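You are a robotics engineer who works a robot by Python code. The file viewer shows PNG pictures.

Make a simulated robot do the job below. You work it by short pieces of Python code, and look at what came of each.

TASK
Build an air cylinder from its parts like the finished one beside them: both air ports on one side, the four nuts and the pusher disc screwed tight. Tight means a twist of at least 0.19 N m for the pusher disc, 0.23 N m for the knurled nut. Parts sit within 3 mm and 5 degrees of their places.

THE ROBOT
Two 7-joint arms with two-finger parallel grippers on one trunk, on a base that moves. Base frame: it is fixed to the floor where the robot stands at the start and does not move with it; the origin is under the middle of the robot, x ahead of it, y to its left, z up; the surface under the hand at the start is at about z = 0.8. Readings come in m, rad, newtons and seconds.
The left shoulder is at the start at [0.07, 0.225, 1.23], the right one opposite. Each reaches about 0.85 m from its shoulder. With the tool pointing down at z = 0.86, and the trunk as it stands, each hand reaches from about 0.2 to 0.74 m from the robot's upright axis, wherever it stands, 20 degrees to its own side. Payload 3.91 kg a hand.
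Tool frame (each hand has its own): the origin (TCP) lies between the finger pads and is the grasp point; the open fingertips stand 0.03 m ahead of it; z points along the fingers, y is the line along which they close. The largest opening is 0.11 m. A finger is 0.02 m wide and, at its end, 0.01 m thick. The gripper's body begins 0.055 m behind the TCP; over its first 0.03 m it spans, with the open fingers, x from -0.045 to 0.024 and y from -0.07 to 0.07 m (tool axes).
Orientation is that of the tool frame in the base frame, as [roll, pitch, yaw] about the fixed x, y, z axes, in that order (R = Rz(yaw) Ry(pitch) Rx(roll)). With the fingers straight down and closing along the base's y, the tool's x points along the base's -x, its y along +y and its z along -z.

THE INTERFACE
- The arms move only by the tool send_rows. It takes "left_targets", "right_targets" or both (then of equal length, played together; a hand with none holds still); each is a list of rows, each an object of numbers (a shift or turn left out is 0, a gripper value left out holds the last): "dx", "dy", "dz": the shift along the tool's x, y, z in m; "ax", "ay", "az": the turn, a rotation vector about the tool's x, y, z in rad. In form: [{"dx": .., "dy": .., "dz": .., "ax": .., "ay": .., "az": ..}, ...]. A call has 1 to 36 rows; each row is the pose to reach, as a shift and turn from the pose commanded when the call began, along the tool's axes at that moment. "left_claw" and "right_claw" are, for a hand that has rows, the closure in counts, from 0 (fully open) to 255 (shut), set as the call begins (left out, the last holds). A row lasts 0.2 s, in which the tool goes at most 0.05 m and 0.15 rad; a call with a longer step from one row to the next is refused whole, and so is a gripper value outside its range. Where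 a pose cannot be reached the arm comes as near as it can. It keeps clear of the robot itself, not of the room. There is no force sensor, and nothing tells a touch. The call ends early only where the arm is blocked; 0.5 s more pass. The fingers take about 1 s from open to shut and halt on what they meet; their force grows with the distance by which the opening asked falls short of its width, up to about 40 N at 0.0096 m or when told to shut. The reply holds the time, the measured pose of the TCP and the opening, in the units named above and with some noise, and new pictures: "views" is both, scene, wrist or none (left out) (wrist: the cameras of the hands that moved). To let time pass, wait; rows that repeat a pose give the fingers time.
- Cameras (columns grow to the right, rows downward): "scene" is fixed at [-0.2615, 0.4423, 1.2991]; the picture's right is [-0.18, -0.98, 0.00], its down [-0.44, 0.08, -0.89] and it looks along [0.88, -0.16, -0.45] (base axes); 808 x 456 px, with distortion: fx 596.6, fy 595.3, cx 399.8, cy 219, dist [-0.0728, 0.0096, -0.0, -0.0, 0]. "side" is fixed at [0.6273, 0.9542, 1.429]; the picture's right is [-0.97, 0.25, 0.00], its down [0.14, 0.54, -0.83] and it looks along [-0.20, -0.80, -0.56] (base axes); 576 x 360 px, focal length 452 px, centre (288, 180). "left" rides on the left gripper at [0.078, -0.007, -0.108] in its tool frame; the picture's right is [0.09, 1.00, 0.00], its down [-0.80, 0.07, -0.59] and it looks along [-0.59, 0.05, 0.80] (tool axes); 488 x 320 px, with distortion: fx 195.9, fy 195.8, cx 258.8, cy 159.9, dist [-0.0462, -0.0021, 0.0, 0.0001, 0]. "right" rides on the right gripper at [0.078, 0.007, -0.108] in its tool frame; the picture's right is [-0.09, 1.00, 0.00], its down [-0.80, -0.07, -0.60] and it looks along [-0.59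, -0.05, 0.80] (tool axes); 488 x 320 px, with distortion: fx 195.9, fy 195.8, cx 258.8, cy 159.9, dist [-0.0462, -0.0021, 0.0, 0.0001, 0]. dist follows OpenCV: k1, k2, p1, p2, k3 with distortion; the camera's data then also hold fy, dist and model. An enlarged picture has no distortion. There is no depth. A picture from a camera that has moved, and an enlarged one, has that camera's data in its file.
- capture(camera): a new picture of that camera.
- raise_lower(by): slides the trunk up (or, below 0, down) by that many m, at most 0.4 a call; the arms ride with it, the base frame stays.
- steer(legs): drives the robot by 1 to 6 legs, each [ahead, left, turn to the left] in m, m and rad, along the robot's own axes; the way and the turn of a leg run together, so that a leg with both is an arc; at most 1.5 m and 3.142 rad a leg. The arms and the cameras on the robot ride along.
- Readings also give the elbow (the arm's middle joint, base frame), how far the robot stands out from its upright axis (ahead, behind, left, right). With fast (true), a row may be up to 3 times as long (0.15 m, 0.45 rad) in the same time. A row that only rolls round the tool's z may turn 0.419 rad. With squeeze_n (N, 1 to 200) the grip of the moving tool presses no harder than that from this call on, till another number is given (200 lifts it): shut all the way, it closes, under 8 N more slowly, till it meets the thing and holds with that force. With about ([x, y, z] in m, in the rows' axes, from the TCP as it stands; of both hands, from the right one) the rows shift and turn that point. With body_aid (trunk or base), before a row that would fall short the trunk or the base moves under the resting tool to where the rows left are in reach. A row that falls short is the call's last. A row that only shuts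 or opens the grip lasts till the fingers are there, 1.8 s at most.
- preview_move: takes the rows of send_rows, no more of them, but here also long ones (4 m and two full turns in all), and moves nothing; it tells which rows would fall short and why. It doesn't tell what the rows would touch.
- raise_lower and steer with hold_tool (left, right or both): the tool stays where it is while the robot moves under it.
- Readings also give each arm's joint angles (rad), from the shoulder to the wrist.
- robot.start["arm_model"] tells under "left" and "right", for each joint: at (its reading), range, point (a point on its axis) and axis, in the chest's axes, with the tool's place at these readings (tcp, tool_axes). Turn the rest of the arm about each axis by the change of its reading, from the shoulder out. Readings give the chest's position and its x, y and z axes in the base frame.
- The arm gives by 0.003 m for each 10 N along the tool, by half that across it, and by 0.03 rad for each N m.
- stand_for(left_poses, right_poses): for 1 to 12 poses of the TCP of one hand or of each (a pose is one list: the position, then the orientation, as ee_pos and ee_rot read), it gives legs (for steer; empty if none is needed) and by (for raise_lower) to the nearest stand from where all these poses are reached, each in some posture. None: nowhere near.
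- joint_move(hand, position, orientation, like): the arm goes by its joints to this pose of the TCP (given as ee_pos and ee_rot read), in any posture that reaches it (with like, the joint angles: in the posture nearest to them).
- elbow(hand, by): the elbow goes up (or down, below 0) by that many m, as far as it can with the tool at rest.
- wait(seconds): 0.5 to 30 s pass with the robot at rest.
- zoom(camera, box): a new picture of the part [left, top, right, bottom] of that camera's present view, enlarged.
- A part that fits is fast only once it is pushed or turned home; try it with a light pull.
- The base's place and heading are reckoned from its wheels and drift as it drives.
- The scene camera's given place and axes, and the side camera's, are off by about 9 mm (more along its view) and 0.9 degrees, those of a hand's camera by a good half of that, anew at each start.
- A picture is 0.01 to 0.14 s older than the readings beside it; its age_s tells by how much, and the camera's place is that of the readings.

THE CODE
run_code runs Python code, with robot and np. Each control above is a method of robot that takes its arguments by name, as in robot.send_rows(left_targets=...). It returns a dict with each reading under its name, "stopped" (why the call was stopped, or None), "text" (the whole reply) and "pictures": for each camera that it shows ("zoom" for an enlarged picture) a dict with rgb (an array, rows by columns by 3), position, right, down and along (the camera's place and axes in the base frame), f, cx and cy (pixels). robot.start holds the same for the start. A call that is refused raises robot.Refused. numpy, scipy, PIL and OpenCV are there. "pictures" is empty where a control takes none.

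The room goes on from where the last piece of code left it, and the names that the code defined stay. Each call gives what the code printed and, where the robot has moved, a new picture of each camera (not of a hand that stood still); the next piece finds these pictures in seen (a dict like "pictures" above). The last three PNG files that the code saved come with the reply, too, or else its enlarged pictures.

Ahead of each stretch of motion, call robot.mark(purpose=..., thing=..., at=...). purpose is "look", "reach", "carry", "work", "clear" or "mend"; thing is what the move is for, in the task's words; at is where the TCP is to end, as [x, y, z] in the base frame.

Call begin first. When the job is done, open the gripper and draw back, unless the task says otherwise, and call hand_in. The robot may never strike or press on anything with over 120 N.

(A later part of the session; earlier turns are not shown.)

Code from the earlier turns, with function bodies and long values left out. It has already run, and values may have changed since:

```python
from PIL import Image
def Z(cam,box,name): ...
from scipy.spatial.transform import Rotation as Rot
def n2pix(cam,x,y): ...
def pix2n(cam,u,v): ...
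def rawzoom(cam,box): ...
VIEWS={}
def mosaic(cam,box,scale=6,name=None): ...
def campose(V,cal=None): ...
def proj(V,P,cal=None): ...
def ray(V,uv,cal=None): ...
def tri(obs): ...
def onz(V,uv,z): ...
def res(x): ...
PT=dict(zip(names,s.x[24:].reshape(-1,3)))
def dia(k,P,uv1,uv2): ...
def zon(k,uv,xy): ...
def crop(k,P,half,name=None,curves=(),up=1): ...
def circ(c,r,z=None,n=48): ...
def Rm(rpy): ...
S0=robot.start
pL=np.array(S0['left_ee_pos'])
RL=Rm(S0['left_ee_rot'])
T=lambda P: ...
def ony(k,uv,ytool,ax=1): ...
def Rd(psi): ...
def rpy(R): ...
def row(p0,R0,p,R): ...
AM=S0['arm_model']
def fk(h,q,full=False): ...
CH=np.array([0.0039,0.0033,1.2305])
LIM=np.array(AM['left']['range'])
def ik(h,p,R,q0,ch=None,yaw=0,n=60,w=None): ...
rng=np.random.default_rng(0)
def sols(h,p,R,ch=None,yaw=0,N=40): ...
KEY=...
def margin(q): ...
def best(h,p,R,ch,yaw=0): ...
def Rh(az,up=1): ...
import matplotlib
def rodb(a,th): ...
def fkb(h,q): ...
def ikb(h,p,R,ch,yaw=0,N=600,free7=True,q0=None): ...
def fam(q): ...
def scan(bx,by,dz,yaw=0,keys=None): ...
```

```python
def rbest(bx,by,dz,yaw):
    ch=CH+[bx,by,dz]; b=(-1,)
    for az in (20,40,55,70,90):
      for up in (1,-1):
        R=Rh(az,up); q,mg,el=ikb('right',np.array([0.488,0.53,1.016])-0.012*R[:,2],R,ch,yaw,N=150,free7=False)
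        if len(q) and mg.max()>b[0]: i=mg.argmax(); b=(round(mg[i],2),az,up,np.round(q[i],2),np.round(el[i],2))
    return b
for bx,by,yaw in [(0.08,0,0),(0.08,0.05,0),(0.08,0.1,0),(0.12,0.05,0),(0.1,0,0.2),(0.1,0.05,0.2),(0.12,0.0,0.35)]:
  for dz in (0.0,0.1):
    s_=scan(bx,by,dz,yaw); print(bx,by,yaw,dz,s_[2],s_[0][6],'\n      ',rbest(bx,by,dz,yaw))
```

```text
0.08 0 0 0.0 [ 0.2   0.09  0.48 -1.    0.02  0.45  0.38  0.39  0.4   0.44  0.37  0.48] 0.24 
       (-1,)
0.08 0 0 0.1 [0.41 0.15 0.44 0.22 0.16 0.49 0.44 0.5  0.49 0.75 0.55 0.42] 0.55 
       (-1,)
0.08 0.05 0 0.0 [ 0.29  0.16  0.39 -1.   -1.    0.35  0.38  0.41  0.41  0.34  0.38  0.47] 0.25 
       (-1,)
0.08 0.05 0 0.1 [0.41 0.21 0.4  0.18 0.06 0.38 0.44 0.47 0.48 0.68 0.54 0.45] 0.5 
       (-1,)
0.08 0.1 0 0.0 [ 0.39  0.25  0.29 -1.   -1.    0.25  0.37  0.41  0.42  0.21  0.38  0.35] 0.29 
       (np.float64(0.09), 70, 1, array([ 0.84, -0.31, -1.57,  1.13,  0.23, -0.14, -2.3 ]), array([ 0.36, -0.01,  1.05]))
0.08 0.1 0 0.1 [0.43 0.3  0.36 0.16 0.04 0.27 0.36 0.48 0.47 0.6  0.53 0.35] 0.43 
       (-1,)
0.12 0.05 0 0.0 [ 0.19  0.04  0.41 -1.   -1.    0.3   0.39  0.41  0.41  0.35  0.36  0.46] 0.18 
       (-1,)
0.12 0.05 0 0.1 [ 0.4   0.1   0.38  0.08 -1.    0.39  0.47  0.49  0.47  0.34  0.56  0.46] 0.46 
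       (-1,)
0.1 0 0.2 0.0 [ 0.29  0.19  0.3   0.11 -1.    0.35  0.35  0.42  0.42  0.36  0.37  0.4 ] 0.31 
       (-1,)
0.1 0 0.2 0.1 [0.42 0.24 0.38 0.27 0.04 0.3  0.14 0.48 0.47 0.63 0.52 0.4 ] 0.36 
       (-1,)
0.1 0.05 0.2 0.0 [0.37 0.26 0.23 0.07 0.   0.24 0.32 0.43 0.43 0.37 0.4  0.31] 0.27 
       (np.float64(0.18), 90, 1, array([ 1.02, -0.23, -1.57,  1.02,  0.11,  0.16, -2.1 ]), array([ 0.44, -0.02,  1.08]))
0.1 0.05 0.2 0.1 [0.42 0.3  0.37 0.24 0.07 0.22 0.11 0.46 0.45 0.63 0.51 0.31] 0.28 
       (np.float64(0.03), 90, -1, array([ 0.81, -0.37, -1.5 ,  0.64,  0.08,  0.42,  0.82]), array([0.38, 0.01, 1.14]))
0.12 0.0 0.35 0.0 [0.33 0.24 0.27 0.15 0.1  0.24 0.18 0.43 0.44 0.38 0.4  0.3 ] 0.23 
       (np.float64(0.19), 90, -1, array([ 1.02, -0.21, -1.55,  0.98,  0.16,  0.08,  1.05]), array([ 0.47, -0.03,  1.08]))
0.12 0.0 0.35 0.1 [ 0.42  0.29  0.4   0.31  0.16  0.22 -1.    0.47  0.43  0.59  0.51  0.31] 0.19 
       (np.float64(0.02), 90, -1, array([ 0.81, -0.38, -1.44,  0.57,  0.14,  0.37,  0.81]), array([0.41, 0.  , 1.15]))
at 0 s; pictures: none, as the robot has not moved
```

```python
pR=np.array(S0['right_ee_pos']);RR=Rm(S0['right_ee_rot'])
for tgt,psi in [([0.40,-0.22,1.16],0),([0.40,-0.22,1.16],-30),([0.36,-0.25,1.16],-40)]:
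    print(tgt,psi,robot.preview_move(right_targets=[row(pR,RR,tgt,Rd(psi))])['text'])
for psi in (10,-80,100):
    print(psi,robot.preview_move(left_targets=[row(pL,RL,[0.40,0.3,1.13],Rd(psi/2)),row(pL,RL,[0.378,0.2,1.1],Rd(psi)),row(pL,RL,[0.378,0.108,0.9],Rd(psi))])['text'])
def show(p,psi,ch=CH,h='left',yaw=0,R=None):
    q,mg,el=ikb(h,p,Rd(psi) if R is None else R,ch,yaw,N=1500)
    o=np.lexsort((q[:,2],fam(q)))
    last=None
    for i in o:
        if last is None or abs(q[i]-last)[:6].max()>0.25: print('  ',np.round(q[i],2),round(mg[i],2),np.round(el[i],2)); last=q[i]
for n,p in [('above barrel',[0.378,0.108,1.05]),('barrel',[0.378,0.108,0.9]),('asm hi',[0.488,0.53,1.1]),('pist',[0.36,0.317,0.955]),('pistup',[0.40,0.38,1.15])]:
    print(n); show(p,190)
```

```text
[0.4, -0.22, 1.16] 0 right hand would fall short: row 1 (row 1: joint 3, 7 at its end (1 is at the shoulder); short by 0.129 m and 0.0 rad; another posture of the arm reaches the last pose; with body_aid the robot looks for a place from which the rows are in reach)
[0.4, -0.22, 1.16] -30 every row is in reach
[0.36, -0.25, 1.16] -40 every row is in reach
10 left hand would fall short: row 3 (row 3: joint 5, 7 at its end (1 is at the shoulder); short by 0.206 m and 0.0 rad; another posture of the arm reaches the last pose; with body_aid the robot looks for a place from which the rows are in reach)
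-80 left hand would fall short: row 3 (row 3: joint 1, 2 at its end (1 is at the shoulder); short by 0.041 m and 0.0 rad; another posture of the arm reaches the last pose; with body_aid the robot looks for a place from which the rows are in reach)
100 left hand would fall short: row 1, 2, 3 (row 1: joint 5, 7 at its end (1 is at the shoulder); short by 0.04 m and 0.157 rad; another posture of the arm reaches the last pose; with body_aid the robot looks for a place from which the rows are in reach)
above barrel
   [-0.91  2.56  1.15  2.16 -1.23  0.43  0.15] 0.0 [0.28 0.37 1.39]
   [ 2.73  0.22 -2.55  2.22 -0.49  0.61  0.37] 0.01 [0.2  0.28 1.5 ]
   [ 2.6   0.36 -2.4   2.21 -0.75  0.57  0.28] 0.17 [0.23 0.32 1.47]
   [ 2.43  0.49 -2.21  2.19 -1.    0.51  0.21] 0.33 [0.26 0.35 1.43]
   [ 2.2   0.59 -1.96  2.16 -1.26  0.42  0.14] 0.2 [0.28 0.38 1.38]
barrel
   [ 2.21  0.18 -2.57  2.11 -0.57  0.19  0.3 ] 0.0 [0.32 0.27 1.4 ]
   [ 2.07  0.36 -2.38  2.09 -0.82  0.13  0.2 ] 0.18 [0.33 0.32 1.36]
   [ 1.86  0.51 -2.14  2.07 -1.07  0.03  0.1 ] 0.39 [0.33 0.36 1.3 ]
   [ 1.64  0.59 -1.89  2.04 -1.29 -0.07  0.03] 0.18 [0.33 0.38 1.25]
asm hi
   [-0.51  2.56 -0.2   1.4  -0.71  0.96 -0.92] 0.0 [0.21 0.39 1.44]
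   [-0.54  2.45 -0.01  1.33 -1.    0.88 -1.11] 0.11 [0.2  0.42 1.42]
   [-0.59  2.33  0.2   1.26 -1.26  0.75 -1.27] 0.21 [0.2  0.44 1.4 ]
   [2.07 0.13 1.85 1.18 1.46 0.58 0.48] 0.01 [0.33 0.28 1.37]
   [2.22 0.15 2.05 1.28 1.2  0.78 0.33] 0.26 [0.31 0.29 1.4 ]
   [2.33 0.19 2.2  1.35 0.94 0.9  0.16] 0.36 [0.29 0.3  1.43]
   [ 2.43  0.23  2.33  1.4   0.68  0.97 -0.01] 0.23 [0.27 0.31 1.44]
   [ 2.5   0.28  2.45  1.44  0.41  1.01 -0.19] 0.12 [0.25 0.32 1.45]
   [ 2.56  0.34  2.56  1.46  0.13  1.03 -0.37] 0.0 [0.24 0.33 1.46]
pist
   [-0.45  2.55 -0.04  2.27 -0.53  0.29 -0.31] 0.02 [0.2  0.39 1.45]
   [-0.46  2.33  0.1   2.26 -0.79  0.24 -0.39] 0.24 [0.18 0.44 1.41]
   [-0.54  2.1   0.29  2.24 -1.05  0.17 -0.47] 0.28 [0.17 0.48 1.36]
   [-0.73  1.93  0.56  2.22 -1.25  0.1  -0.52] 0.22 [0.16 0.5  1.31]
   [-0.96  1.85  0.84  2.2  -1.37  0.05 -0.54] 0.1 [0.16 0.51 1.28]
   [ 2.34  1.24 -2.49  2.21 -1.29  0.08 -0.53] 0.07 [0.16 0.51 1.3 ]
   [ 2.12  1.31 -2.23  2.2  -1.39  0.04 -0.55] 0.08 [0.16 0.51 1.27]
   [ 1.9   1.34 -1.98  2.19 -1.45  0.01 -0.56] 0.01 [0.15 0.51 1.25]
   [ 2.36 -0.38  2.5   2.26  0.71  0.25  0.11] 0.02 [0.28 0.12 1.42]
pistup
   [-0.04  2.52  0.03  1.99 -1.04  0.83 -0.71] 0.05 [0.1  0.4  1.47]
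   [-0.09  2.34  0.2   1.95 -1.3   0.73 -0.8 ] 0.17 [0.11 0.44 1.44]
   [ 2.52 -0.4   2.05  1.97  1.18  0.78  0.23] 0.01 [0.24 0.13 1.46]
   [ 2.69 -0.32  2.24  2.    0.91  0.86  0.13] 0.08 [0.21 0.15 1.49]
   [ 2.82 -0.22  2.4   2.03  0.65  0.92  0.03] 0.15 [0.18 0.17 1.51]
   [ 2.92 -0.12  2.53  2.04  0.38  0.95 -0.09] 0.03 [0.15 0.2  1.52]
at 0 s; pictures: scene, side
```

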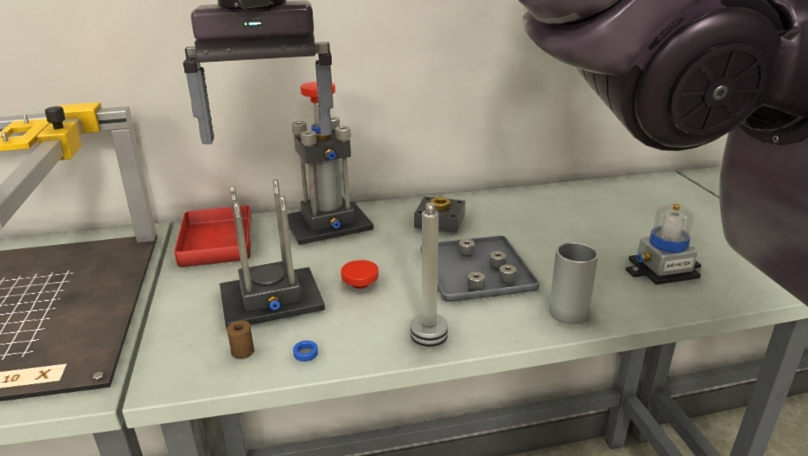

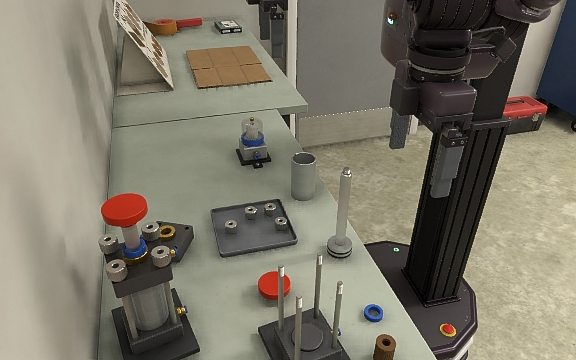

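```python
for dz in (0.2,0.12):
  print('=====dz',dz)
  for n,p in [('barrel',[0.378,0.108,0.9]),('above barrel',[0.42,0.2,1.05]),('asm hi',[0.488,0.53,1.1]),('asm lo',[0.488,0.53,0.9435]),('pist',[0.36,0.317,0.955]),('pistup',[0.44,0.44,1.145])]:
    print(n); show(p,10,CH+[0,0,dz])
```

```text
1.7  -1.23  0.2   2.16] 0.01 [0.17 0.5  1.5 ]
   [ 2.09  1.26 -2.3   1.68 -1.33  0.13  2.12] 0.13 [0.17 0.51 1.47]
   [ 1.89  1.3  -2.03  1.66 -1.41  0.07  2.1 ] 0.06 [0.17 0.51 1.45]
   [ 1.62 -0.26  1.71  1.65  1.45  0.04 -2.79] 0.02 [0.36 0.17 1.44]
   [ 1.86 -0.2   1.99  1.71  1.18  0.23 -2.89] 0.2 [0.36 0.18 1.51]
   [ 2.06 -0.1   2.23  1.76  0.9   0.38 -3.02] 0.3 [0.34 0.21 1.56]
   [2.2  0.02 2.4  1.79 0.64 0.46 3.13] 0.16 [0.32 0.24 1.6 ]
   [2.31 0.15 2.55 1.81 0.39 0.52 3.  ] 0.02 [0.3  0.28 1.62]
=====dz 0.12
barrel
   [ 0.22  0.31 -0.95  1.74  1.46 -1.94 -0.34] 0.01 [0.15 0.3  1.07]
   [ 0.11  0.26 -0.81  1.79  1.21 -1.85 -0.21] 0.16 [0.12 0.29 1.06]
   [ 0.02  0.22 -0.7   1.83  0.95 -1.79 -0.06] 0.21 [0.09 0.28 1.06]
   [-0.05  0.18 -0.6   1.86  0.7  -1.76  0.1 ] 0.25 [0.07 0.27 1.05]
   [-0.1   0.13 -0.5   1.88  0.42 -1.74  0.27] 0.27 [0.06 0.26 1.05]
   [-0.14  0.09 -0.41  1.89  0.16 -1.73  0.44] 0.27 [0.05 0.24 1.05]
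   [-0.16  0.04 -0.33  1.89 -0.1  -1.73  0.6 ] 0.28 [0.04 0.23 1.05]
   [-0.17 -0.02 -0.25  1.89 -0.35 -1.74  0.76] 0.27 [0.04 0.22 1.05]
   [-0.16 -0.08 -0.16  1.87 -0.62 -1.75  0.93] 0.25 [0.04 0.2  1.05]
   [-0.14 -0.16 -0.08  1.84 -0.87 -1.78  1.09] 0.22 [0.05 0.18 1.06]
   [-0.11 -0.24  0.02  1.8  -1.13 -1.83  1.25] 0.16 [0.06 0.16 1.06]
   [-0.07 -0.36  0.15  1.75 -1.41 -1.91  1.39] 0.05 [0.07 0.12 1.07]
   [ 1.79  0.19 -2.56  1.87 -0.61 -0.03 -2.98] 0.01 [0.36 0.27 1.4 ]
   [ 1.6   0.39 -2.29  1.84 -0.87 -0.14  3.13] 0.27 [0.35 0.33 1.35]
   [ 1.41  0.51 -2.04  1.81 -1.07 -0.25  3.01] 0.4 [0.34 0.36 1.3 ]
   [ 1.22  0.57 -1.79  1.78 -1.22 -0.37  2.92] 0.24 [0.32 0.37 1.26]
   [ 1.01  0.59 -1.53  1.76 -1.37 -0.5   2.84] 0.09 [0.29 0.38 1.22]
above barrel
   [-0.92  2.57  0.59  2.06 -0.83  0.24  3.04] 0.0 [0.28 0.38 1.5 ]
   [-1.09  2.41  0.84  2.03 -1.07  0.15  2.95] 0.06 [0.28 0.41 1.45]
   [ 2.23  0.57 -2.56  2.06 -0.81  0.24  3.05] 0.0 [0.28 0.38 1.5 ]
   [ 2.05  0.73 -2.3   2.03 -1.07  0.15  2.95] 0.27 [0.28 0.41 1.45]
   [ 1.82  0.84 -2.    2.   -1.28  0.05  2.88] 0.19 [0.28 0.44 1.4 ]
   [ 1.59  0.88 -1.73  1.98 -1.44 -0.04  2.84] 0.03 [0.28 0.44 1.35]
asm hi
   [-0.74  2.56 -0.29  1.45 -0.28  0.79  2.5 ] 0.0 [0.25 0.39 1.52]
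   [-0.73  2.46 -0.15  1.42 -0.53  0.75  2.34] 0.11 [0.24 0.42 1.51]
   [-0.75  2.33  0.05  1.38 -0.8   0.67  2.16] 0.23 [0.23 0.44 1.49]
   [-0.82  2.2   0.29  1.32 -1.05  0.56  2.  ] 0.34 [0.22 0.46 1.46]
   [-0.93  2.1   0.55  1.26 -1.24  0.43  1.88] 0.22 [0.21 0.48 1.44]
   [-1.08  2.03  0.83  1.22 -1.37  0.3   1.8 ] 0.07 [0.21 0.49 1.41]
   [ 2.2   1.05 -2.56  1.26 -1.25  0.41  1.87] 0.01 [0.21 0.48 1.43]
   [ 2.05  1.11 -2.29  1.21 -1.38  0.29  1.8 ] 0.09 [0.21 0.49 1.41]
   [ 1.71  0.09  1.74  1.18  1.46  0.2  -2.66] 0.01 [0.36 0.27 1.39]
   [ 1.9   0.13  2.    1.27  1.21  0.45 -2.81] 0.26 [0.35 0.28 1.44]
   [ 2.05  0.19  2.2   1.35  0.95  0.61 -2.97] 0.36 [0.33 0.3  1.48]
   [ 2.16  0.26  2.36  1.4   0.7   0.71 -3.14] 0.21 [0.32 0.31 1.5 ]
   [2.26 0.34 2.5  1.44 0.42 0.77 2.96] 0.06 [0.3  0.34 1.52]
asm lo
   [ 0.6   0.37  0.26  0.92  1.36 -1.72 -1.6 ] 0.11 [0.24 0.34 1.13]
   [ 0.52  0.36  0.29  1.04  1.1  -1.74 -1.35] 0.27 [0.23 0.34 1.12]
   [ 0.46  0.34  0.35  1.13  0.84 -1.74 -1.12] 0.27 [0.21 0.33 1.11]
   [ 0.42  0.31  0.42  1.19  0.58 -1.74 -0.91] 0.27 [0.2  0.33 1.1 ]
   [ 0.41  0.29  0.49  1.23  0.33 -1.73 -0.71] 0.27 [0.2  0.32 1.1 ]
   [ 0.4   0.28  0.55  1.24  0.08 -1.73 -0.51] 0.28 [0.2  0.32 1.1 ]
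   [ 0.41  0.27  0.62  1.24 -0.18 -1.73 -0.31] 0.28 [0.2  0.32 1.1 ]
   [ 0.43  0.28  0.68  1.21 -0.45 -1.73 -0.1 ] 0.27 [0.2  0.32 1.1 ]
   [ 0.46  0.29  0.73  1.16 -0.7  -1.74  0.1 ] 0.27 [0.21 0.32 1.1 ]
   [ 0.6   0.44  0.74  0.87 -1.45 -1.69  0.8 ] 0.02 [0.23 0.36 1.14]
   [ 0.47  0.29  0.74  1.15 -0.74 -1.74  0.13] 0.27 [0.21 0.33 1.11]
   [ 0.59  0.43  0.74  0.87 -1.44 -1.69  0.79] 0.03 [0.23 0.36 1.14]
   [ 0.47  0.3   0.74  1.15 -0.76 -1.74  0.15] 0.27 [0.21 0.33 1.11]
   [ 0.59  0.43  0.74  0.88 -1.43 -1.7   0.77] 0.03 [0.23 0.36 1.14]
   [ 0.47  0.3   0.74  1.15 -0.78 -1.74  0.16] 0.27 [0.21 0.33 1.11]
   [ 0.59  0.43  0.75  0.88 -1.42 -1.7   0.77] 0.04 [0.23 0.36 1.14]
   [ 0.48  0.3   0.75  1.14 -0.81 -1.74  0.19] 0.27 [0.21 0.33 1.11]
   [ 0.59  0.42  0.75  0.89 -1.42 -1.7   0.76] 0.05 [0.23 0.36 1.14]
   [ 0.48  0.3   0.75  1.14 -0.81 -1.74  0.19] 0.27 [0.21 0.33 1.11]
   [ 0.59  0.42  0.75  0.89 -1.41 -1.71  0.75] 0.06 [0.23 0.36 1.14]
   [ 0.5   0.31  0.77  1.1  -0.93 -1.74  0.29] 0.27 [0.22 0.33 1.11]
   [ 0.58  0.4   0.77  0.92 -1.36 -1.72  0.69] 0.11 [0.23 0.36 1.13]
   [ 0.5   0.32  0.77  1.09 -0.96 -1.74  0.31] 0.27 [0.22 0.33 1.11]
   [ 0.58  0.4   0.77  0.93 -1.34 -1.72  0.68] 0.12 [0.23 0.35 1.13]
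   [ 0.5   0.32  0.77  1.09 -0.97 -1.74  0.32] 0.27 [0.22 0.33 1.11]
   [ 0.57  0.39  0.77  0.94 -1.33 -1.72  0.66] 0.14 [0.23 0.35 1.13]
   [ 0.51  0.32  0.77  1.08 -1.01 -1.74  0.36] 0.27 [0.22 0.34 1.11]
   [ 0.57  0.39  0.77  0.94 -1.31 -1.73  0.65] 0.15 [0.23 0.35 1.13]
   [ 0.51  0.33  0.77  1.07 -1.02 -1.74  0.37] 0.27 [0.22 0.34 1.12]
   [ 0.57  0.38  0.78  0.95 -1.3  -1.73  0.63] 0.17 [0.23 0.35 1.13]
   [ 1.76  0.96 -2.56  1.13 -0.82  0.42  2.03] 0.01 [0.25 0.47 1.37]
   [ 1.63  1.02 -2.28  1.09 -0.98  0.32  1.89] 0.29 [0.24 0.47 1.35]
   [ 1.49  1.06 -2.02  1.04 -1.09  0.22  1.79] 0.37 [0.23 0.48 1.33]
   [ 1.34  1.07 -1.76  1.01 -1.18  0.11  1.71] 0.28 [0.23 0.48 1.31]
   [ 1.2   1.07 -1.5   0.97 -1.26  0.    1.64] 0.21 [0.22 0.48 1.3 ]
   [ 1.07  1.06 -1.25  0.94 -1.33 -0.11  1.57] 0.14 [0.22 0.48 1.28]
   [ 0.94  1.03 -1.    0.9  -1.39 -0.24  1.51] 0.08 [0.21 0.47 1.26]
   [ 0.83  0.99 -0.74  0.87 -1.44 -0.4   1.44] 0.02 [0.21 0.47 1.24]
   [ 1.18  0.13  1.44  0.87  1.45 -0.41 -2.34] 0.02 [0.34 0.29 1.24]
   [ 1.3   0.14  1.69  0.92  1.35 -0.16 -2.46] 0.12 [0.35 0.29 1.27]
   [ 1.44  0.17  1.94  0.99  1.21  0.08 -2.59] 0.25 [0.36 0.29 1.31]
   [ 1.58  0.23  2.19  1.07  1.02  0.29 -2.78] 0.37 [0.36 0.31 1.34]
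   [ 1.71  0.31  2.43  1.15  0.76  0.46 -3.  ] 0.14 [0.35 0.33 1.38]
pist
   [-0.18  0.42 -0.14  2.03  1.1  -2.   -0.65] 0.0 [0.04 0.35 1.08]
   [-0.22  0.27 -0.01  2.06  0.8  -1.94 -0.52] 0.07 [0.03 0.31 1.06]
   [-0.24  0.15  0.09  2.08  0.54 -1.91 -0.4 ] 0.1 [0.02 0.27 1.06]
   [-0.23  0.04  0.19  2.09  0.28 -1.89 -0.27] 0.12 [0.02 0.24 1.06]
   [-0.21 -0.07  0.3   2.1   0.   -1.88 -0.13] 0.13 [0.03 0.21 1.05]
   [-0.17 -0.16  0.4   2.09 -0.26 -1.89 -0.  ] 0.12 [0.04 0.19 1.06]
   [-0.11 -0.26  0.52  2.08 -0.53 -1.91  0.13] 0.1 [0.06 0.16 1.06]
   [-0.03 -0.34  0.64  2.06 -0.78 -1.94  0.25] 0.06 [0.08 0.14 1.06]
   [-0.93  2.53  0.05  2.09 -0.39  0.04  2.82] 0.04 [0.28 0.4  1.48]
   [-0.98  2.28  0.24  2.07 -0.65 -0.02  2.69] 0.17 [0.25 0.45 1.45]
   [-1.12  2.08  0.5   2.06 -0.87 -0.09  2.59] 0.03 [0.22 0.48 1.4 ]
   [ 1.94  1.12 -2.53  2.05 -0.94 -0.12  2.56] 0.03 [0.21 0.49 1.39]
   [ 1.75  1.2  -2.28  2.04 -1.05 -0.17  2.51] 0.29 [0.19 0.5  1.36]
   [ 1.53  1.25 -2.02  2.02 -1.14 -0.21  2.47] 0.33 [0.18 0.5  1.34]
   [ 1.32  1.28 -1.77  2.02 -1.2  -0.25  2.45] 0.26 [0.17 0.51 1.32]
   [ 1.09  1.28 -1.5   2.01 -1.27 -0.28  2.42] 0.2 [0.16 0.51 1.31]
   [ 0.87  1.27 -1.25  2.   -1.33 -0.32  2.4 ] 0.14 [0.16 0.51 1.29]
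   [ 0.64  1.23 -0.97  1.99 -1.4  -0.36  2.38] 0.06 [0.15 0.5  1.27]
   [ 1.89 -0.4   2.46  2.06  0.77 -0.05 -2.9 ] 0.0 [0.34 0.12 1.43]
pistup
   [-0.4   2.56 -0.19  1.84 -0.57  0.66  2.51] 0.01 [0.19 0.39 1.57]
   [-0.4   2.36 -0.02  1.81 -0.87  0.58  2.36] 0.21 [0.17 0.44 1.54]
   [-0.45  2.16  0.21  1.76 -1.15  0.46  2.23] 0.31 [0.16 0.47 1.5 ]
   [-0.57  2.01  0.46  1.73 -1.35  0.34  2.16] 0.11 [0.16 0.49 1.46]
   [ 2.49  1.18 -2.56  1.71 -1.42  0.3   2.14] 0.0 [0.16 0.5  1.44]
   [ 1.87 -0.26  1.74  1.7   1.45  0.27 -2.83] 0.02 [0.35 0.17 1.43]
   [ 2.08 -0.21  1.99  1.76  1.19  0.44 -2.92] 0.19 [0.33 0.18 1.49]
   [ 2.25 -0.13  2.18  1.8   0.93  0.56 -3.03] 0.27 [0.31 0.2  1.53]
   [ 2.42 -0.01  2.38  1.84  0.62  0.65  3.1 ] 0.19 [0.28 0.24 1.57]
   [2.53 0.11 2.52 1.86 0.34 0.69 2.96] 0.04 [0.25 0.27 1.59]
at 0 s; pictures: none, as the robot has not moved
```

```python
KEY=[('barrel',[0.378,0.108,0.90],10),('barrelup',[0.42,0.2,1.05],10),('asm_lo',[0.488,0.53,0.9435],10),('pist',[0.36,0.317,0.955],10),('pistup',[0.44,0.44,1.14],10),('asm_hi',[0.488,0.53,1.14],10),
 ('cap',[0.692,0.226,0.854],-25),('nutA',[0.562,0.21,0.85],0),('nutC',[0.47,0.17,0.85],0),('ring',[0.355,0.481,0.832],10),('disc',[0.509,0.394,0.845],10),('FL',[0.5125,0.565,1.017],10),('NL',[0.453,0.554,1.017],10)]
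def m2a(p,ch,yaw=0,N=60):
    q0=np.c_[rng.uniform(1.0,2.4,N),rng.uniform(0.2,1.3,N),rng.uniform(-2.5,-1.3,N),rng.uniform(1,2,N),rng.uniform(-1.4,-.5,N),rng.uniform(-.3,.5,N),rng.uniform(-.5,.5,N)]
    q,mg,el=ikb('left',p,Rd(180),ch,yaw,q0=q0); k=(q[:,2]<-0.9)&(q[:,1]<1.57)&(q[:,4]<0)
    return mg[k].max() if k.any() else -1
print([k[0] for k in KEY])
for bx,by,yaw in [(0,0,0),(0.1,0.1,0),(0.1,0.2,0),(0.1,0.28,0),(0.15,0.2,0),(0.15,0.1,0.3),(0.1,0.15,0.3)]:
  for dz in (0.05,0.13,0.21):
    ch=CH+[bx,by,dz]; print(bx,by,yaw,dz,np.round([m2a(p,ch,yaw) for n,p,_ in KEY],2),rbest(bx,by,dz,yaw)[:3])
```

```text
['barrel', 'barrelup', 'asm_lo', 'pist', 'pistup', 'asm_hi', 'cap', 'nutA', 'nutC', 'ring', 'disc', 'FL', 'NL']
0 0 0 0.05 [ 0.42  0.3   0.28  0.23 -1.   -1.   -1.    0.43  0.45  0.52  0.46  0.18  0.11] (-1,)
0 0 0 0.13 [ 0.46  0.35  0.44  0.4   0.05  0.09 -1.    0.49  0.52  0.7   0.57  0.31  0.29] (-1,)
0 0 0 0.21 [ 0.53  0.4   0.56  0.55  0.2   0.22 -1.    0.35  0.6   0.74  0.58  0.43  0.45] (-1,)
0.1 0.1 0 0.05 [ 0.43  0.17  0.21 -1.   -1.   -1.    0.42  0.45  0.44 -1.    0.46  0.06 -1.  ] (np.float64(0.07), 70, -1)
0.1 0.1 0 0.13 [ 0.42  0.25  0.43  0.19 -1.   -1.    0.41  0.49  0.49  0.63  0.58  0.25 -1.  ] (-1,)
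0.1 0.1 0 0.21 [ 0.47  0.39  0.6   0.41  0.11  0.11 -1.    0.58  0.58  0.65  0.64  0.44  0.44] (-1,)
0.1 0.2 0 0.05 [0.24 0.37 0.27 0.09 0.14 0.   0.25 0.44 0.42 0.3  0.44 0.14 0.03] (np.float64(0.44), 90, 1)
0.1 0.2 0 0.13 [ 0.26  0.44  0.43  0.26  0.14  0.07 -1.    0.46  0.42  0.54  0.54  0.29  0.23] (np.float64(0.37), 70, -1)
0.1 0.2 0 0.21 [ 0.3   0.44  0.56  0.45  0.21  0.2  -1.    0.4   0.43  0.7   0.64  0.44  0.44] (np.float64(0.24), 70, -1)
0.1 0.28 0 0.05 [ 0.05  0.34  0.32  0.24  0.17  0.12 -1.    0.29  0.24  0.3   0.45  0.23  0.19] (np.float64(0.7), 90, 1)
0.1 0.28 0 0.13 [ 0.07  0.32  0.42  0.39  0.16  0.21 -1.    0.24  0.24  0.54  0.51  0.32  0.3 ] (np.float64(0.63), 70, -1)
0.1 0.28 0 0.21 [ 0.05  0.3   0.54  0.42  0.23  0.29 -1.   -1.    0.13  0.73  0.6   0.43  0.43] (np.float64(0.53), 70, -1)
0.15 0.2 0 0.05 [ 0.2   0.25  0.22 -1.   -1.   -1.    0.42  0.45  0.42  0.2   0.44  0.03 -1.  ] (np.float64(0.47), 90, 1)
0.15 0.2 0 0.13 [ 0.22  0.32  0.42  0.16 -1.   -1.    0.35  0.48  0.43  0.45  0.55  0.23 -1.  ] (np.float64(0.41), 90, 1)
0.15 0.2 0 0.21 [ 0.29  0.44  0.6   0.39  0.05  0.12 -1.    0.48  0.46  0.73  0.67  0.44  0.43] (np.float64(0.3), 70, 1)
0.15 0.1 0.3 0.05 [0.26 0.25 0.32 0.06 0.16 0.09 0.18 0.44 0.42 0.45 0.43 0.24 0.17] (np.float64(0.46), 90, 1)
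0.15 0.1 0.3 0.13 [ 0.28  0.32  0.43  0.24  0.22  0.18 -1.    0.44  0.43  0.66  0.53  0.34  0.3 ] (np.float64(0.38), 90, 1)
0.15 0.1 0.3 0.21 [ 0.35  0.43  0.55  0.45  0.28  0.24 -1.    0.37  0.46  0.65  0.62  0.45  0.43] (np.float64(0.21), 90, 1)
0.1 0.15 0.3 0.05 [ 0.16  0.44  0.35  0.23  0.29  0.2  -1.    0.27  0.28  0.46  0.45  0.29  0.25] (np.float64(0.63), 90, -1)
0.1 0.15 0.3 0.13 [ 0.18  0.4   0.44  0.39  0.31  0.26 -1.    0.2   0.29  0.6   0.5   0.35  0.34] (np.float64(0.54), 90, -1)
0.1 0.15 0.3 0.21 [ 0.23  0.38  0.52  0.45  0.35  0.32 -1.   -1.    0.24  0.65  0.58  0.44  0.44] (np.float64(0.38), 90, -1)
at 0 s; pictures: none, as the robot has not moved
```

```python
from scipy.spatial.transform import Slerp
CMD={'left':[pL.copy(),RL.copy()],'right':[pR.copy(),RR.copy()]}
LAST=dict(S0); LOG=[]
def note(r):
    for k,v in r.items():
        if k not in('pictures',): LAST[k]=v
    LOG.append({k:v for k,v in r.items() if k not in('pictures','text')})
    return r
def psi_of(R): return np.degrees(np.arctan2(-R[1,0],-R[0,0]))
def status(h='left'):
    R=Rm(LAST[h+'_ee_rot']); e=np.degrees(Rot.from_matrix(R@CMD[h][1].T).as_rotvec())
    print(h,'t',LAST['time_s'],'stopped',LAST['stopped'],'cmd',CMD[h][0],'psi %.1f'%psi_of(CMD[h][1]),'err mm',np.round((np.array(LAST[h+'_ee_pos'])-CMD[h][0])*1000,1),'deg',np.round(e,2),'open',LAST[h+'_opening'],'q',LAST[h+'_joint angles'],'chest',LAST['chest position'])
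def path(h,wps,v=0.04,w=0.13,blend=0.04,minrows=2,start=None):
    """smooth rows through waypoints [(p,R)]; corners rounded, eased at both ends"""
    p0,R0=start or CMD[h]; W=[(p0,R0)]+[(np.array(p,float),R) for p,R in wps]
    P=[];Q=[]
    for (a,A),(b,B) in zip(W[:-1],W[1:]):
        rv=Rot.from_matrix(A.T@B).as_rotvec(); L=max(np.linalg.norm(b-a)/v,np.linalg.norm(rv)/w); n=max(2,int(np.ceil(L*40)))
        for t in np.arange(n)/n: P.append(a+(b-a)*t); Q.append(A@Rot.from_rotvec(rv*t).as_matrix())
    P.append(W[-1][0]);Q.append(W[-1][1]); P=np.array(P);Q=np.array(Q); n=len(P)
    k=int(blend/v*40)
    if len(wps)>1 and k>0:
        P2=P.copy();Q2=Q.copy()
        for i in range(n):
            j=min(k,i,n-1-i); P2[i]=P[i-j:i+j+1].mean(0); Q2[i]=Rot.from_matrix(Q[i-j:i+j+1]).mean().as_matrix()
        P,Q=P2,Q2
    ds=np.maximum(np.linalg.norm(np.diff(P,axis=0),axis=1)/v,Rot.from_matrix(Q[:-1].transpose(0,2,1)@Q[1:]).magnitude()/w)
    s=np.r_[0,np.cumsum(ds+1e-9)]; L=s[-1]
    N=minrows
    while True:
        sp=np.minimum(np.minimum((np.arange(N)+0.7)/2.2,(N-np.arange(N)-0.5)/2.6),1)
        if sp.sum()>=L: break
        N+=1
    ss=np.cumsum(sp)/sp.sum()*L; sl=Slerp(s,Rot.from_matrix(Q))
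    out=[(np.array([np.interp(x,s,P[:,i]) for i in range(3)]),sl(min(x,L)).as_matrix()) for x in ss]
    out[-1]=W[-1]
    return out
def counts(wd): return int(round(np.clip(255*(1-wd/0.11),0,255)))
def send(h,poses,claw=None,check=True,**kw):
    for i in range(0,len(poses),36):
        part=poses[i:i+36]; rows=[row(*CMD[h],p,R) for p,R in part]
        if check:
            pv=robot.preview_move(**{h+'_targets':rows})
            if 'every row is in reach' not in pv['text']: print('PREVIEW:',pv['text']); raise RuntimeError('not in reach')
        a={h+'_targets':rows,'views':'none'}; a.update(kw)
        if claw is not None: a[h+'_claw']=int(claw)
        r=note(robot.send_rows(**a)); CMD[h]=[np.array(part[-1][0],float),part[-1][1].copy()]
        if r['stopped']: print('STOPPED',r['text']); status(h); raise RuntimeError('stopped')
    return r
def prev(h,poses): 
    return robot.preview_move(**{h+'_targets':[row(*CMD[h],p,R) for p,R in poses]})['text']
ch=CH+[0,0,0.21]
show([0.378,0.125,1.06],-45,ch)
q0=np.array(S0['left_joint angles'])
q1,e=ik('left',[0.378,0.125,1.06],Rd(-45),[1.75,0.6,-2.05,1.95,-1.1,0,2.0],ch); print(q1,e)
for t in np.linspace(0,1,9):
    P,Q,pts,_=fk('left',q0+(q1-q0)*t,True); print(round(t,2),P+ch,Q[:,2],pts[3]+ch)
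```

```text
[ 0.09  0.34 -0.69  2.02  0.84 -2.   -0.88] 0.0 [0.11 0.31 1.16]
   [-0.01  0.25 -0.55  2.05  0.57 -1.96 -0.75] 0.04 [0.09 0.29 1.15]
   [-0.08  0.15 -0.44  2.06  0.31 -1.94 -0.62] 0.07 [0.07 0.26 1.14]
   [-0.12  0.06 -0.33  2.07  0.05 -1.93 -0.5 ] 0.07 [0.05 0.24 1.14]
   [-0.15 -0.05 -0.22  2.06 -0.23 -1.94 -0.36] 0.07 [0.05 0.21 1.14]
   [-0.16 -0.17 -0.12  2.05 -0.51 -1.96 -0.22] 0.05 [0.04 0.17 1.15]
   [-0.15 -0.3  -0.    2.03 -0.78 -1.99 -0.09] 0.01 [0.05 0.14 1.15]
   [ 2.01  0.27 -2.55  2.04 -0.64  0.06  2.36] 0.01 [0.34 0.29 1.55]
   [ 1.84  0.46 -2.33  2.02 -0.9  -0.03  2.24] 0.24 [0.34 0.34 1.5 ]
   [ 1.63  0.59 -2.07  1.99 -1.12 -0.13  2.14] 0.34 [0.33 0.38 1.45]
   [ 1.4   0.66 -1.79  1.96 -1.32 -0.24  2.07] 0.15 [0.32 0.39 1.4 ]
[ 1.662   0.5753 -2.1017  1.9942 -1.0963 -0.1166  2.1545] 1.4254350974434423e-07
0.0 [0.3358 0.4949 1.3474] [ 0.0036  0.0043 -1.    ] [0.0418 0.4544 1.6343]
0.12 [0.329  0.4907 1.2762] [ 0.0346 -0.1497 -0.9881] [0.0301 0.4925 1.5738]
0.25 [0.3385 0.45   1.2065] [ 0.0357 -0.2882 -0.9569] [0.0412 0.5166 1.5108]
0.38 [0.3564 0.382  1.1513] [ 0.0039 -0.3908 -0.9205] [0.0739 0.5259 1.4547]
0.5 [0.3722 0.3005 1.1149] [-0.0521 -0.4391 -0.8969] [0.1233 0.5202 1.4137]
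0.62 [0.3786 0.2215 1.0937] [-0.1104 -0.4211 -0.9003] [0.1822 0.5004 1.393 ]
0.75 [0.3757 0.1599 1.0802] [-0.1396 -0.334  -0.9322] [0.2418 0.468  1.3947]
0.88 [0.3715 0.1263 1.0686] [-0.1091 -0.1869 -0.9763] [0.2938 0.4251 1.4172]
1.0 [0.378 0.125 1.06 ] [ 0. -0. -1.] [0.3312 0.3742 1.4562]
at 0 s; pictures: none, as the robot has not moved
```

```python
robot.mark(purpose='clear',thing='right hand, out of the way of the barrel',at=[0.36,-0.25,1.163])
send('right',path('right',[([0.36,-0.25,1.163],Rd(-40))],v=0.045)); status('right')
robot.mark(purpose='reach',thing='barrel of the air cylinder',at=[0.379,0.109,0.90])
r=note(robot.raise_lower(by=0.21)); print(r['text'])
CMD['right'][0][2]+=0.21
tp=np.array([0.379,0.109,1.09]); 
q1,e=ik('left',tp,Rd(-45),[1.7,0.6,-2.1,1.95,-1.1,0,2.15],CH+[0,0,0.21]); print(q1,e)
r=note(robot.joint_move(hand='left',position=tp.tolist(),orientation=rpy(Rd(-45)),like=q1.tolist())); CMD['left']=[tp,Rd(-45)]
print(r['text']); status()
```

```text
right t 3.1 stopped None cmd [ 0.36  -0.25   1.163] psi -40.0 err mm [-3.1 -1.5  2.1] deg [ 0.12 -0.18  0.2 ] open 0.1099 q [2.894, 0.901, -2.374, 2.213, -1.452, 0.761, -2.978] chest [0.0023, 0.0006, 1.2295]
time_s: 6.2
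left_ee_pos: [0.339, 0.4967, 1.3406]
left_ee_rot: [-3.141, -0.005, -3.141]
left_opening: 0.1102
left_joint angles: [0.239, 2.292, -0.278, 1.892, -1.346, 0.667, 1.778]
left_elbow: [0.0442, 0.4545, 1.6298]
right_ee_pos: [0.3584, -0.2515, 1.3738]
right_ee_rot: [3.139, 0.001, 2.446]
right_opening: 0.1099
right_joint angles: [2.906, 0.887, -2.386, 2.206, -1.445, 0.773, -2.981]
right_elbow: [0.1297, -0.4493, 1.6287]
trunk travel left (down, up): [-0.935, 0.005]
robot x, y, heading: [-0.0006, -0.002, -0.001]
stands out: [0.413, 0.265, 0.567, 0.525]
chest position: [0.0041, 0.0015, 1.4363]
chest axes: [[1.0, 0.0, -0.0026], [0.0, 1.0, -0.0007], [0.0026, 0.0007, 1.0]]
[ 1.7313  0.538  -2.0676  2.0246 -1.1366 -0.048   2.226 ] 5.972282421046185e-08
time_s: 10.7
left_ee_pos: [0.3789, 0.1081, 1.0905]
left_ee_rot: [-3.138, -0.003, 2.359]
left_opening: 0.1102
left_joint angles: [1.689, 0.567, -2.016, 2.033, -1.183, -0.075, 2.217]
left_elbow: [0.3325, 0.3712, 1.464]
right_ee_pos: [0.3582, -0.2538, 1.3732]
right_ee_rot: [3.138, 0.001, 2.446]
right_opening: 0.1099
right_joint angles: [2.904, 0.897, -2.389, 2.222, -1.438, 0.761, -2.971]
right_elbow: [0.1306, -0.4515, 1.63]
trunk travel left (down, up): [-0.935, 0.005]
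robot x, y, heading: [-0.0006, -0.002, -0.001]
stands out: [0.436, 0.265, 0.443, 0.529]
chest position: [0.0045, -0.0011, 1.4431]
chest axes: [[1.0, 0.0, -0.0034], [0.0, 1.0, 0.0007], [0.0034, -0.0007, 1.0]]
left t 10.7 stopped None cmd [0.379 0.109 1.09 ] psi -45.0 err mm [-0.1 -0.9  0.5] deg [-0.02  0.27  0.16] open 0.1102 q [1.689, 0.567, -2.016, 2.033, -1.183, -0.075, 2.217] chest [0.0045, -0.0011, 1.4431]
at 11 s; pictures: scene, right, left, side
```

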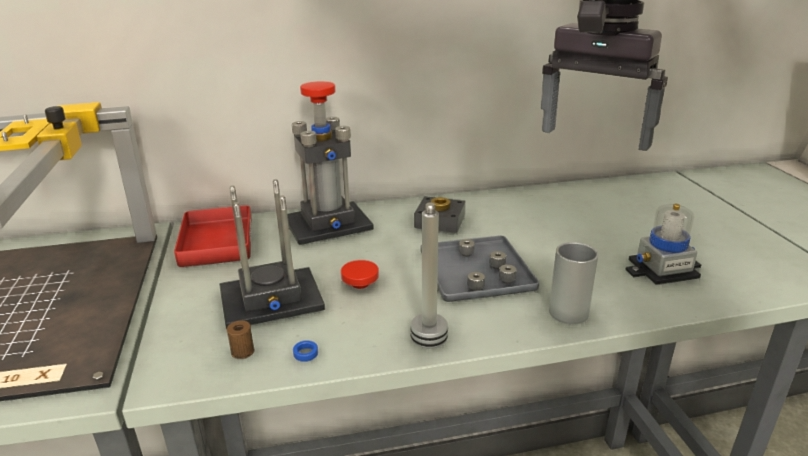

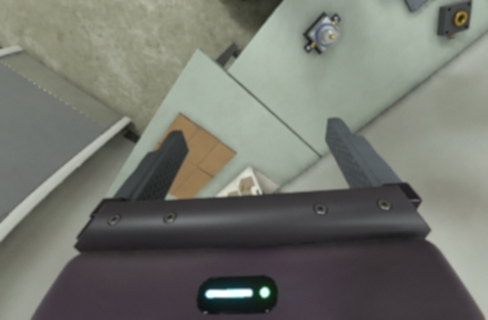

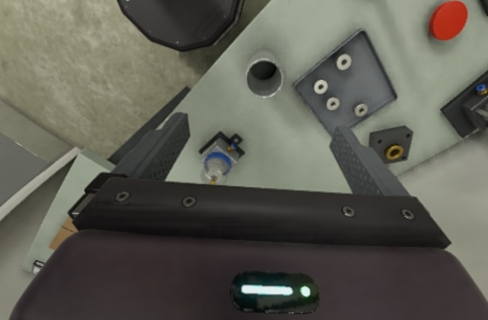

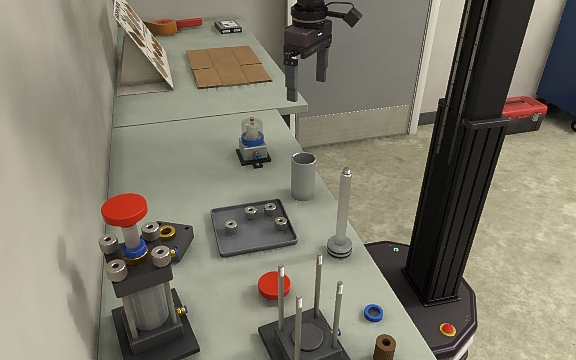

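```python
def snap(cam,box,name,scale=6,save=True):
    V=mosaic(cam,box,scale,name)
    V['cmd']={h:[CMD[h][0].copy(),CMD[h][1].copy()] for h in CMD}
    V['read']={h:[np.array(LAST[h+'_ee_pos']),Rm(LAST[h+'_ee_rot'])] for h in CMD}
    V['open']={h:LAST[h+'_opening'] for h in CMD}; V['t']=LAST['time_s']
    if save: Image.fromarray(V['rgb']).save(name+'.png')
    return V
snap('left',[140,0,488,215],'L1',5)
snap('scene',[525,10,680,160],'sc1')
snap('side',[270,0,366,110],'sd1')
V=VIEWS['L1']; print(V['pos'],V['read']['left'][0]+V['read']['left'][1]@[0.078,-0.007,-0.108])
for n in PT: 
    uv=proj(V,PT[n])
    if 0<uv[0]<V['rgb'].shape[1] and 0<uv[1]<V['rgb'].shape[0]: print(n,np.round(uv,1))
```

```text
[0.3194 0.1588 1.1984] [0.3192 0.1582 1.1988]
nutA [1140.4  690.9]
nutB [994.3 660. ]
nutC [933.  575.1]
nutD [1053.6  445.9]
btop [642.7 540.6]
disc [1663.7  184.3]
fport0 [1823.8  547.6]
cFR [1223.3  956.7]
cNR [1235.5  848.7]
cNL [1389.2  817. ]
cFL [1364.5  931.3]
bush [1317.9  902.4]
filtport [499.8 871.1]
filtscrew [508.8 845.6]
at 11 s; pictures: L1.png, sc1.png, sd1.png
```

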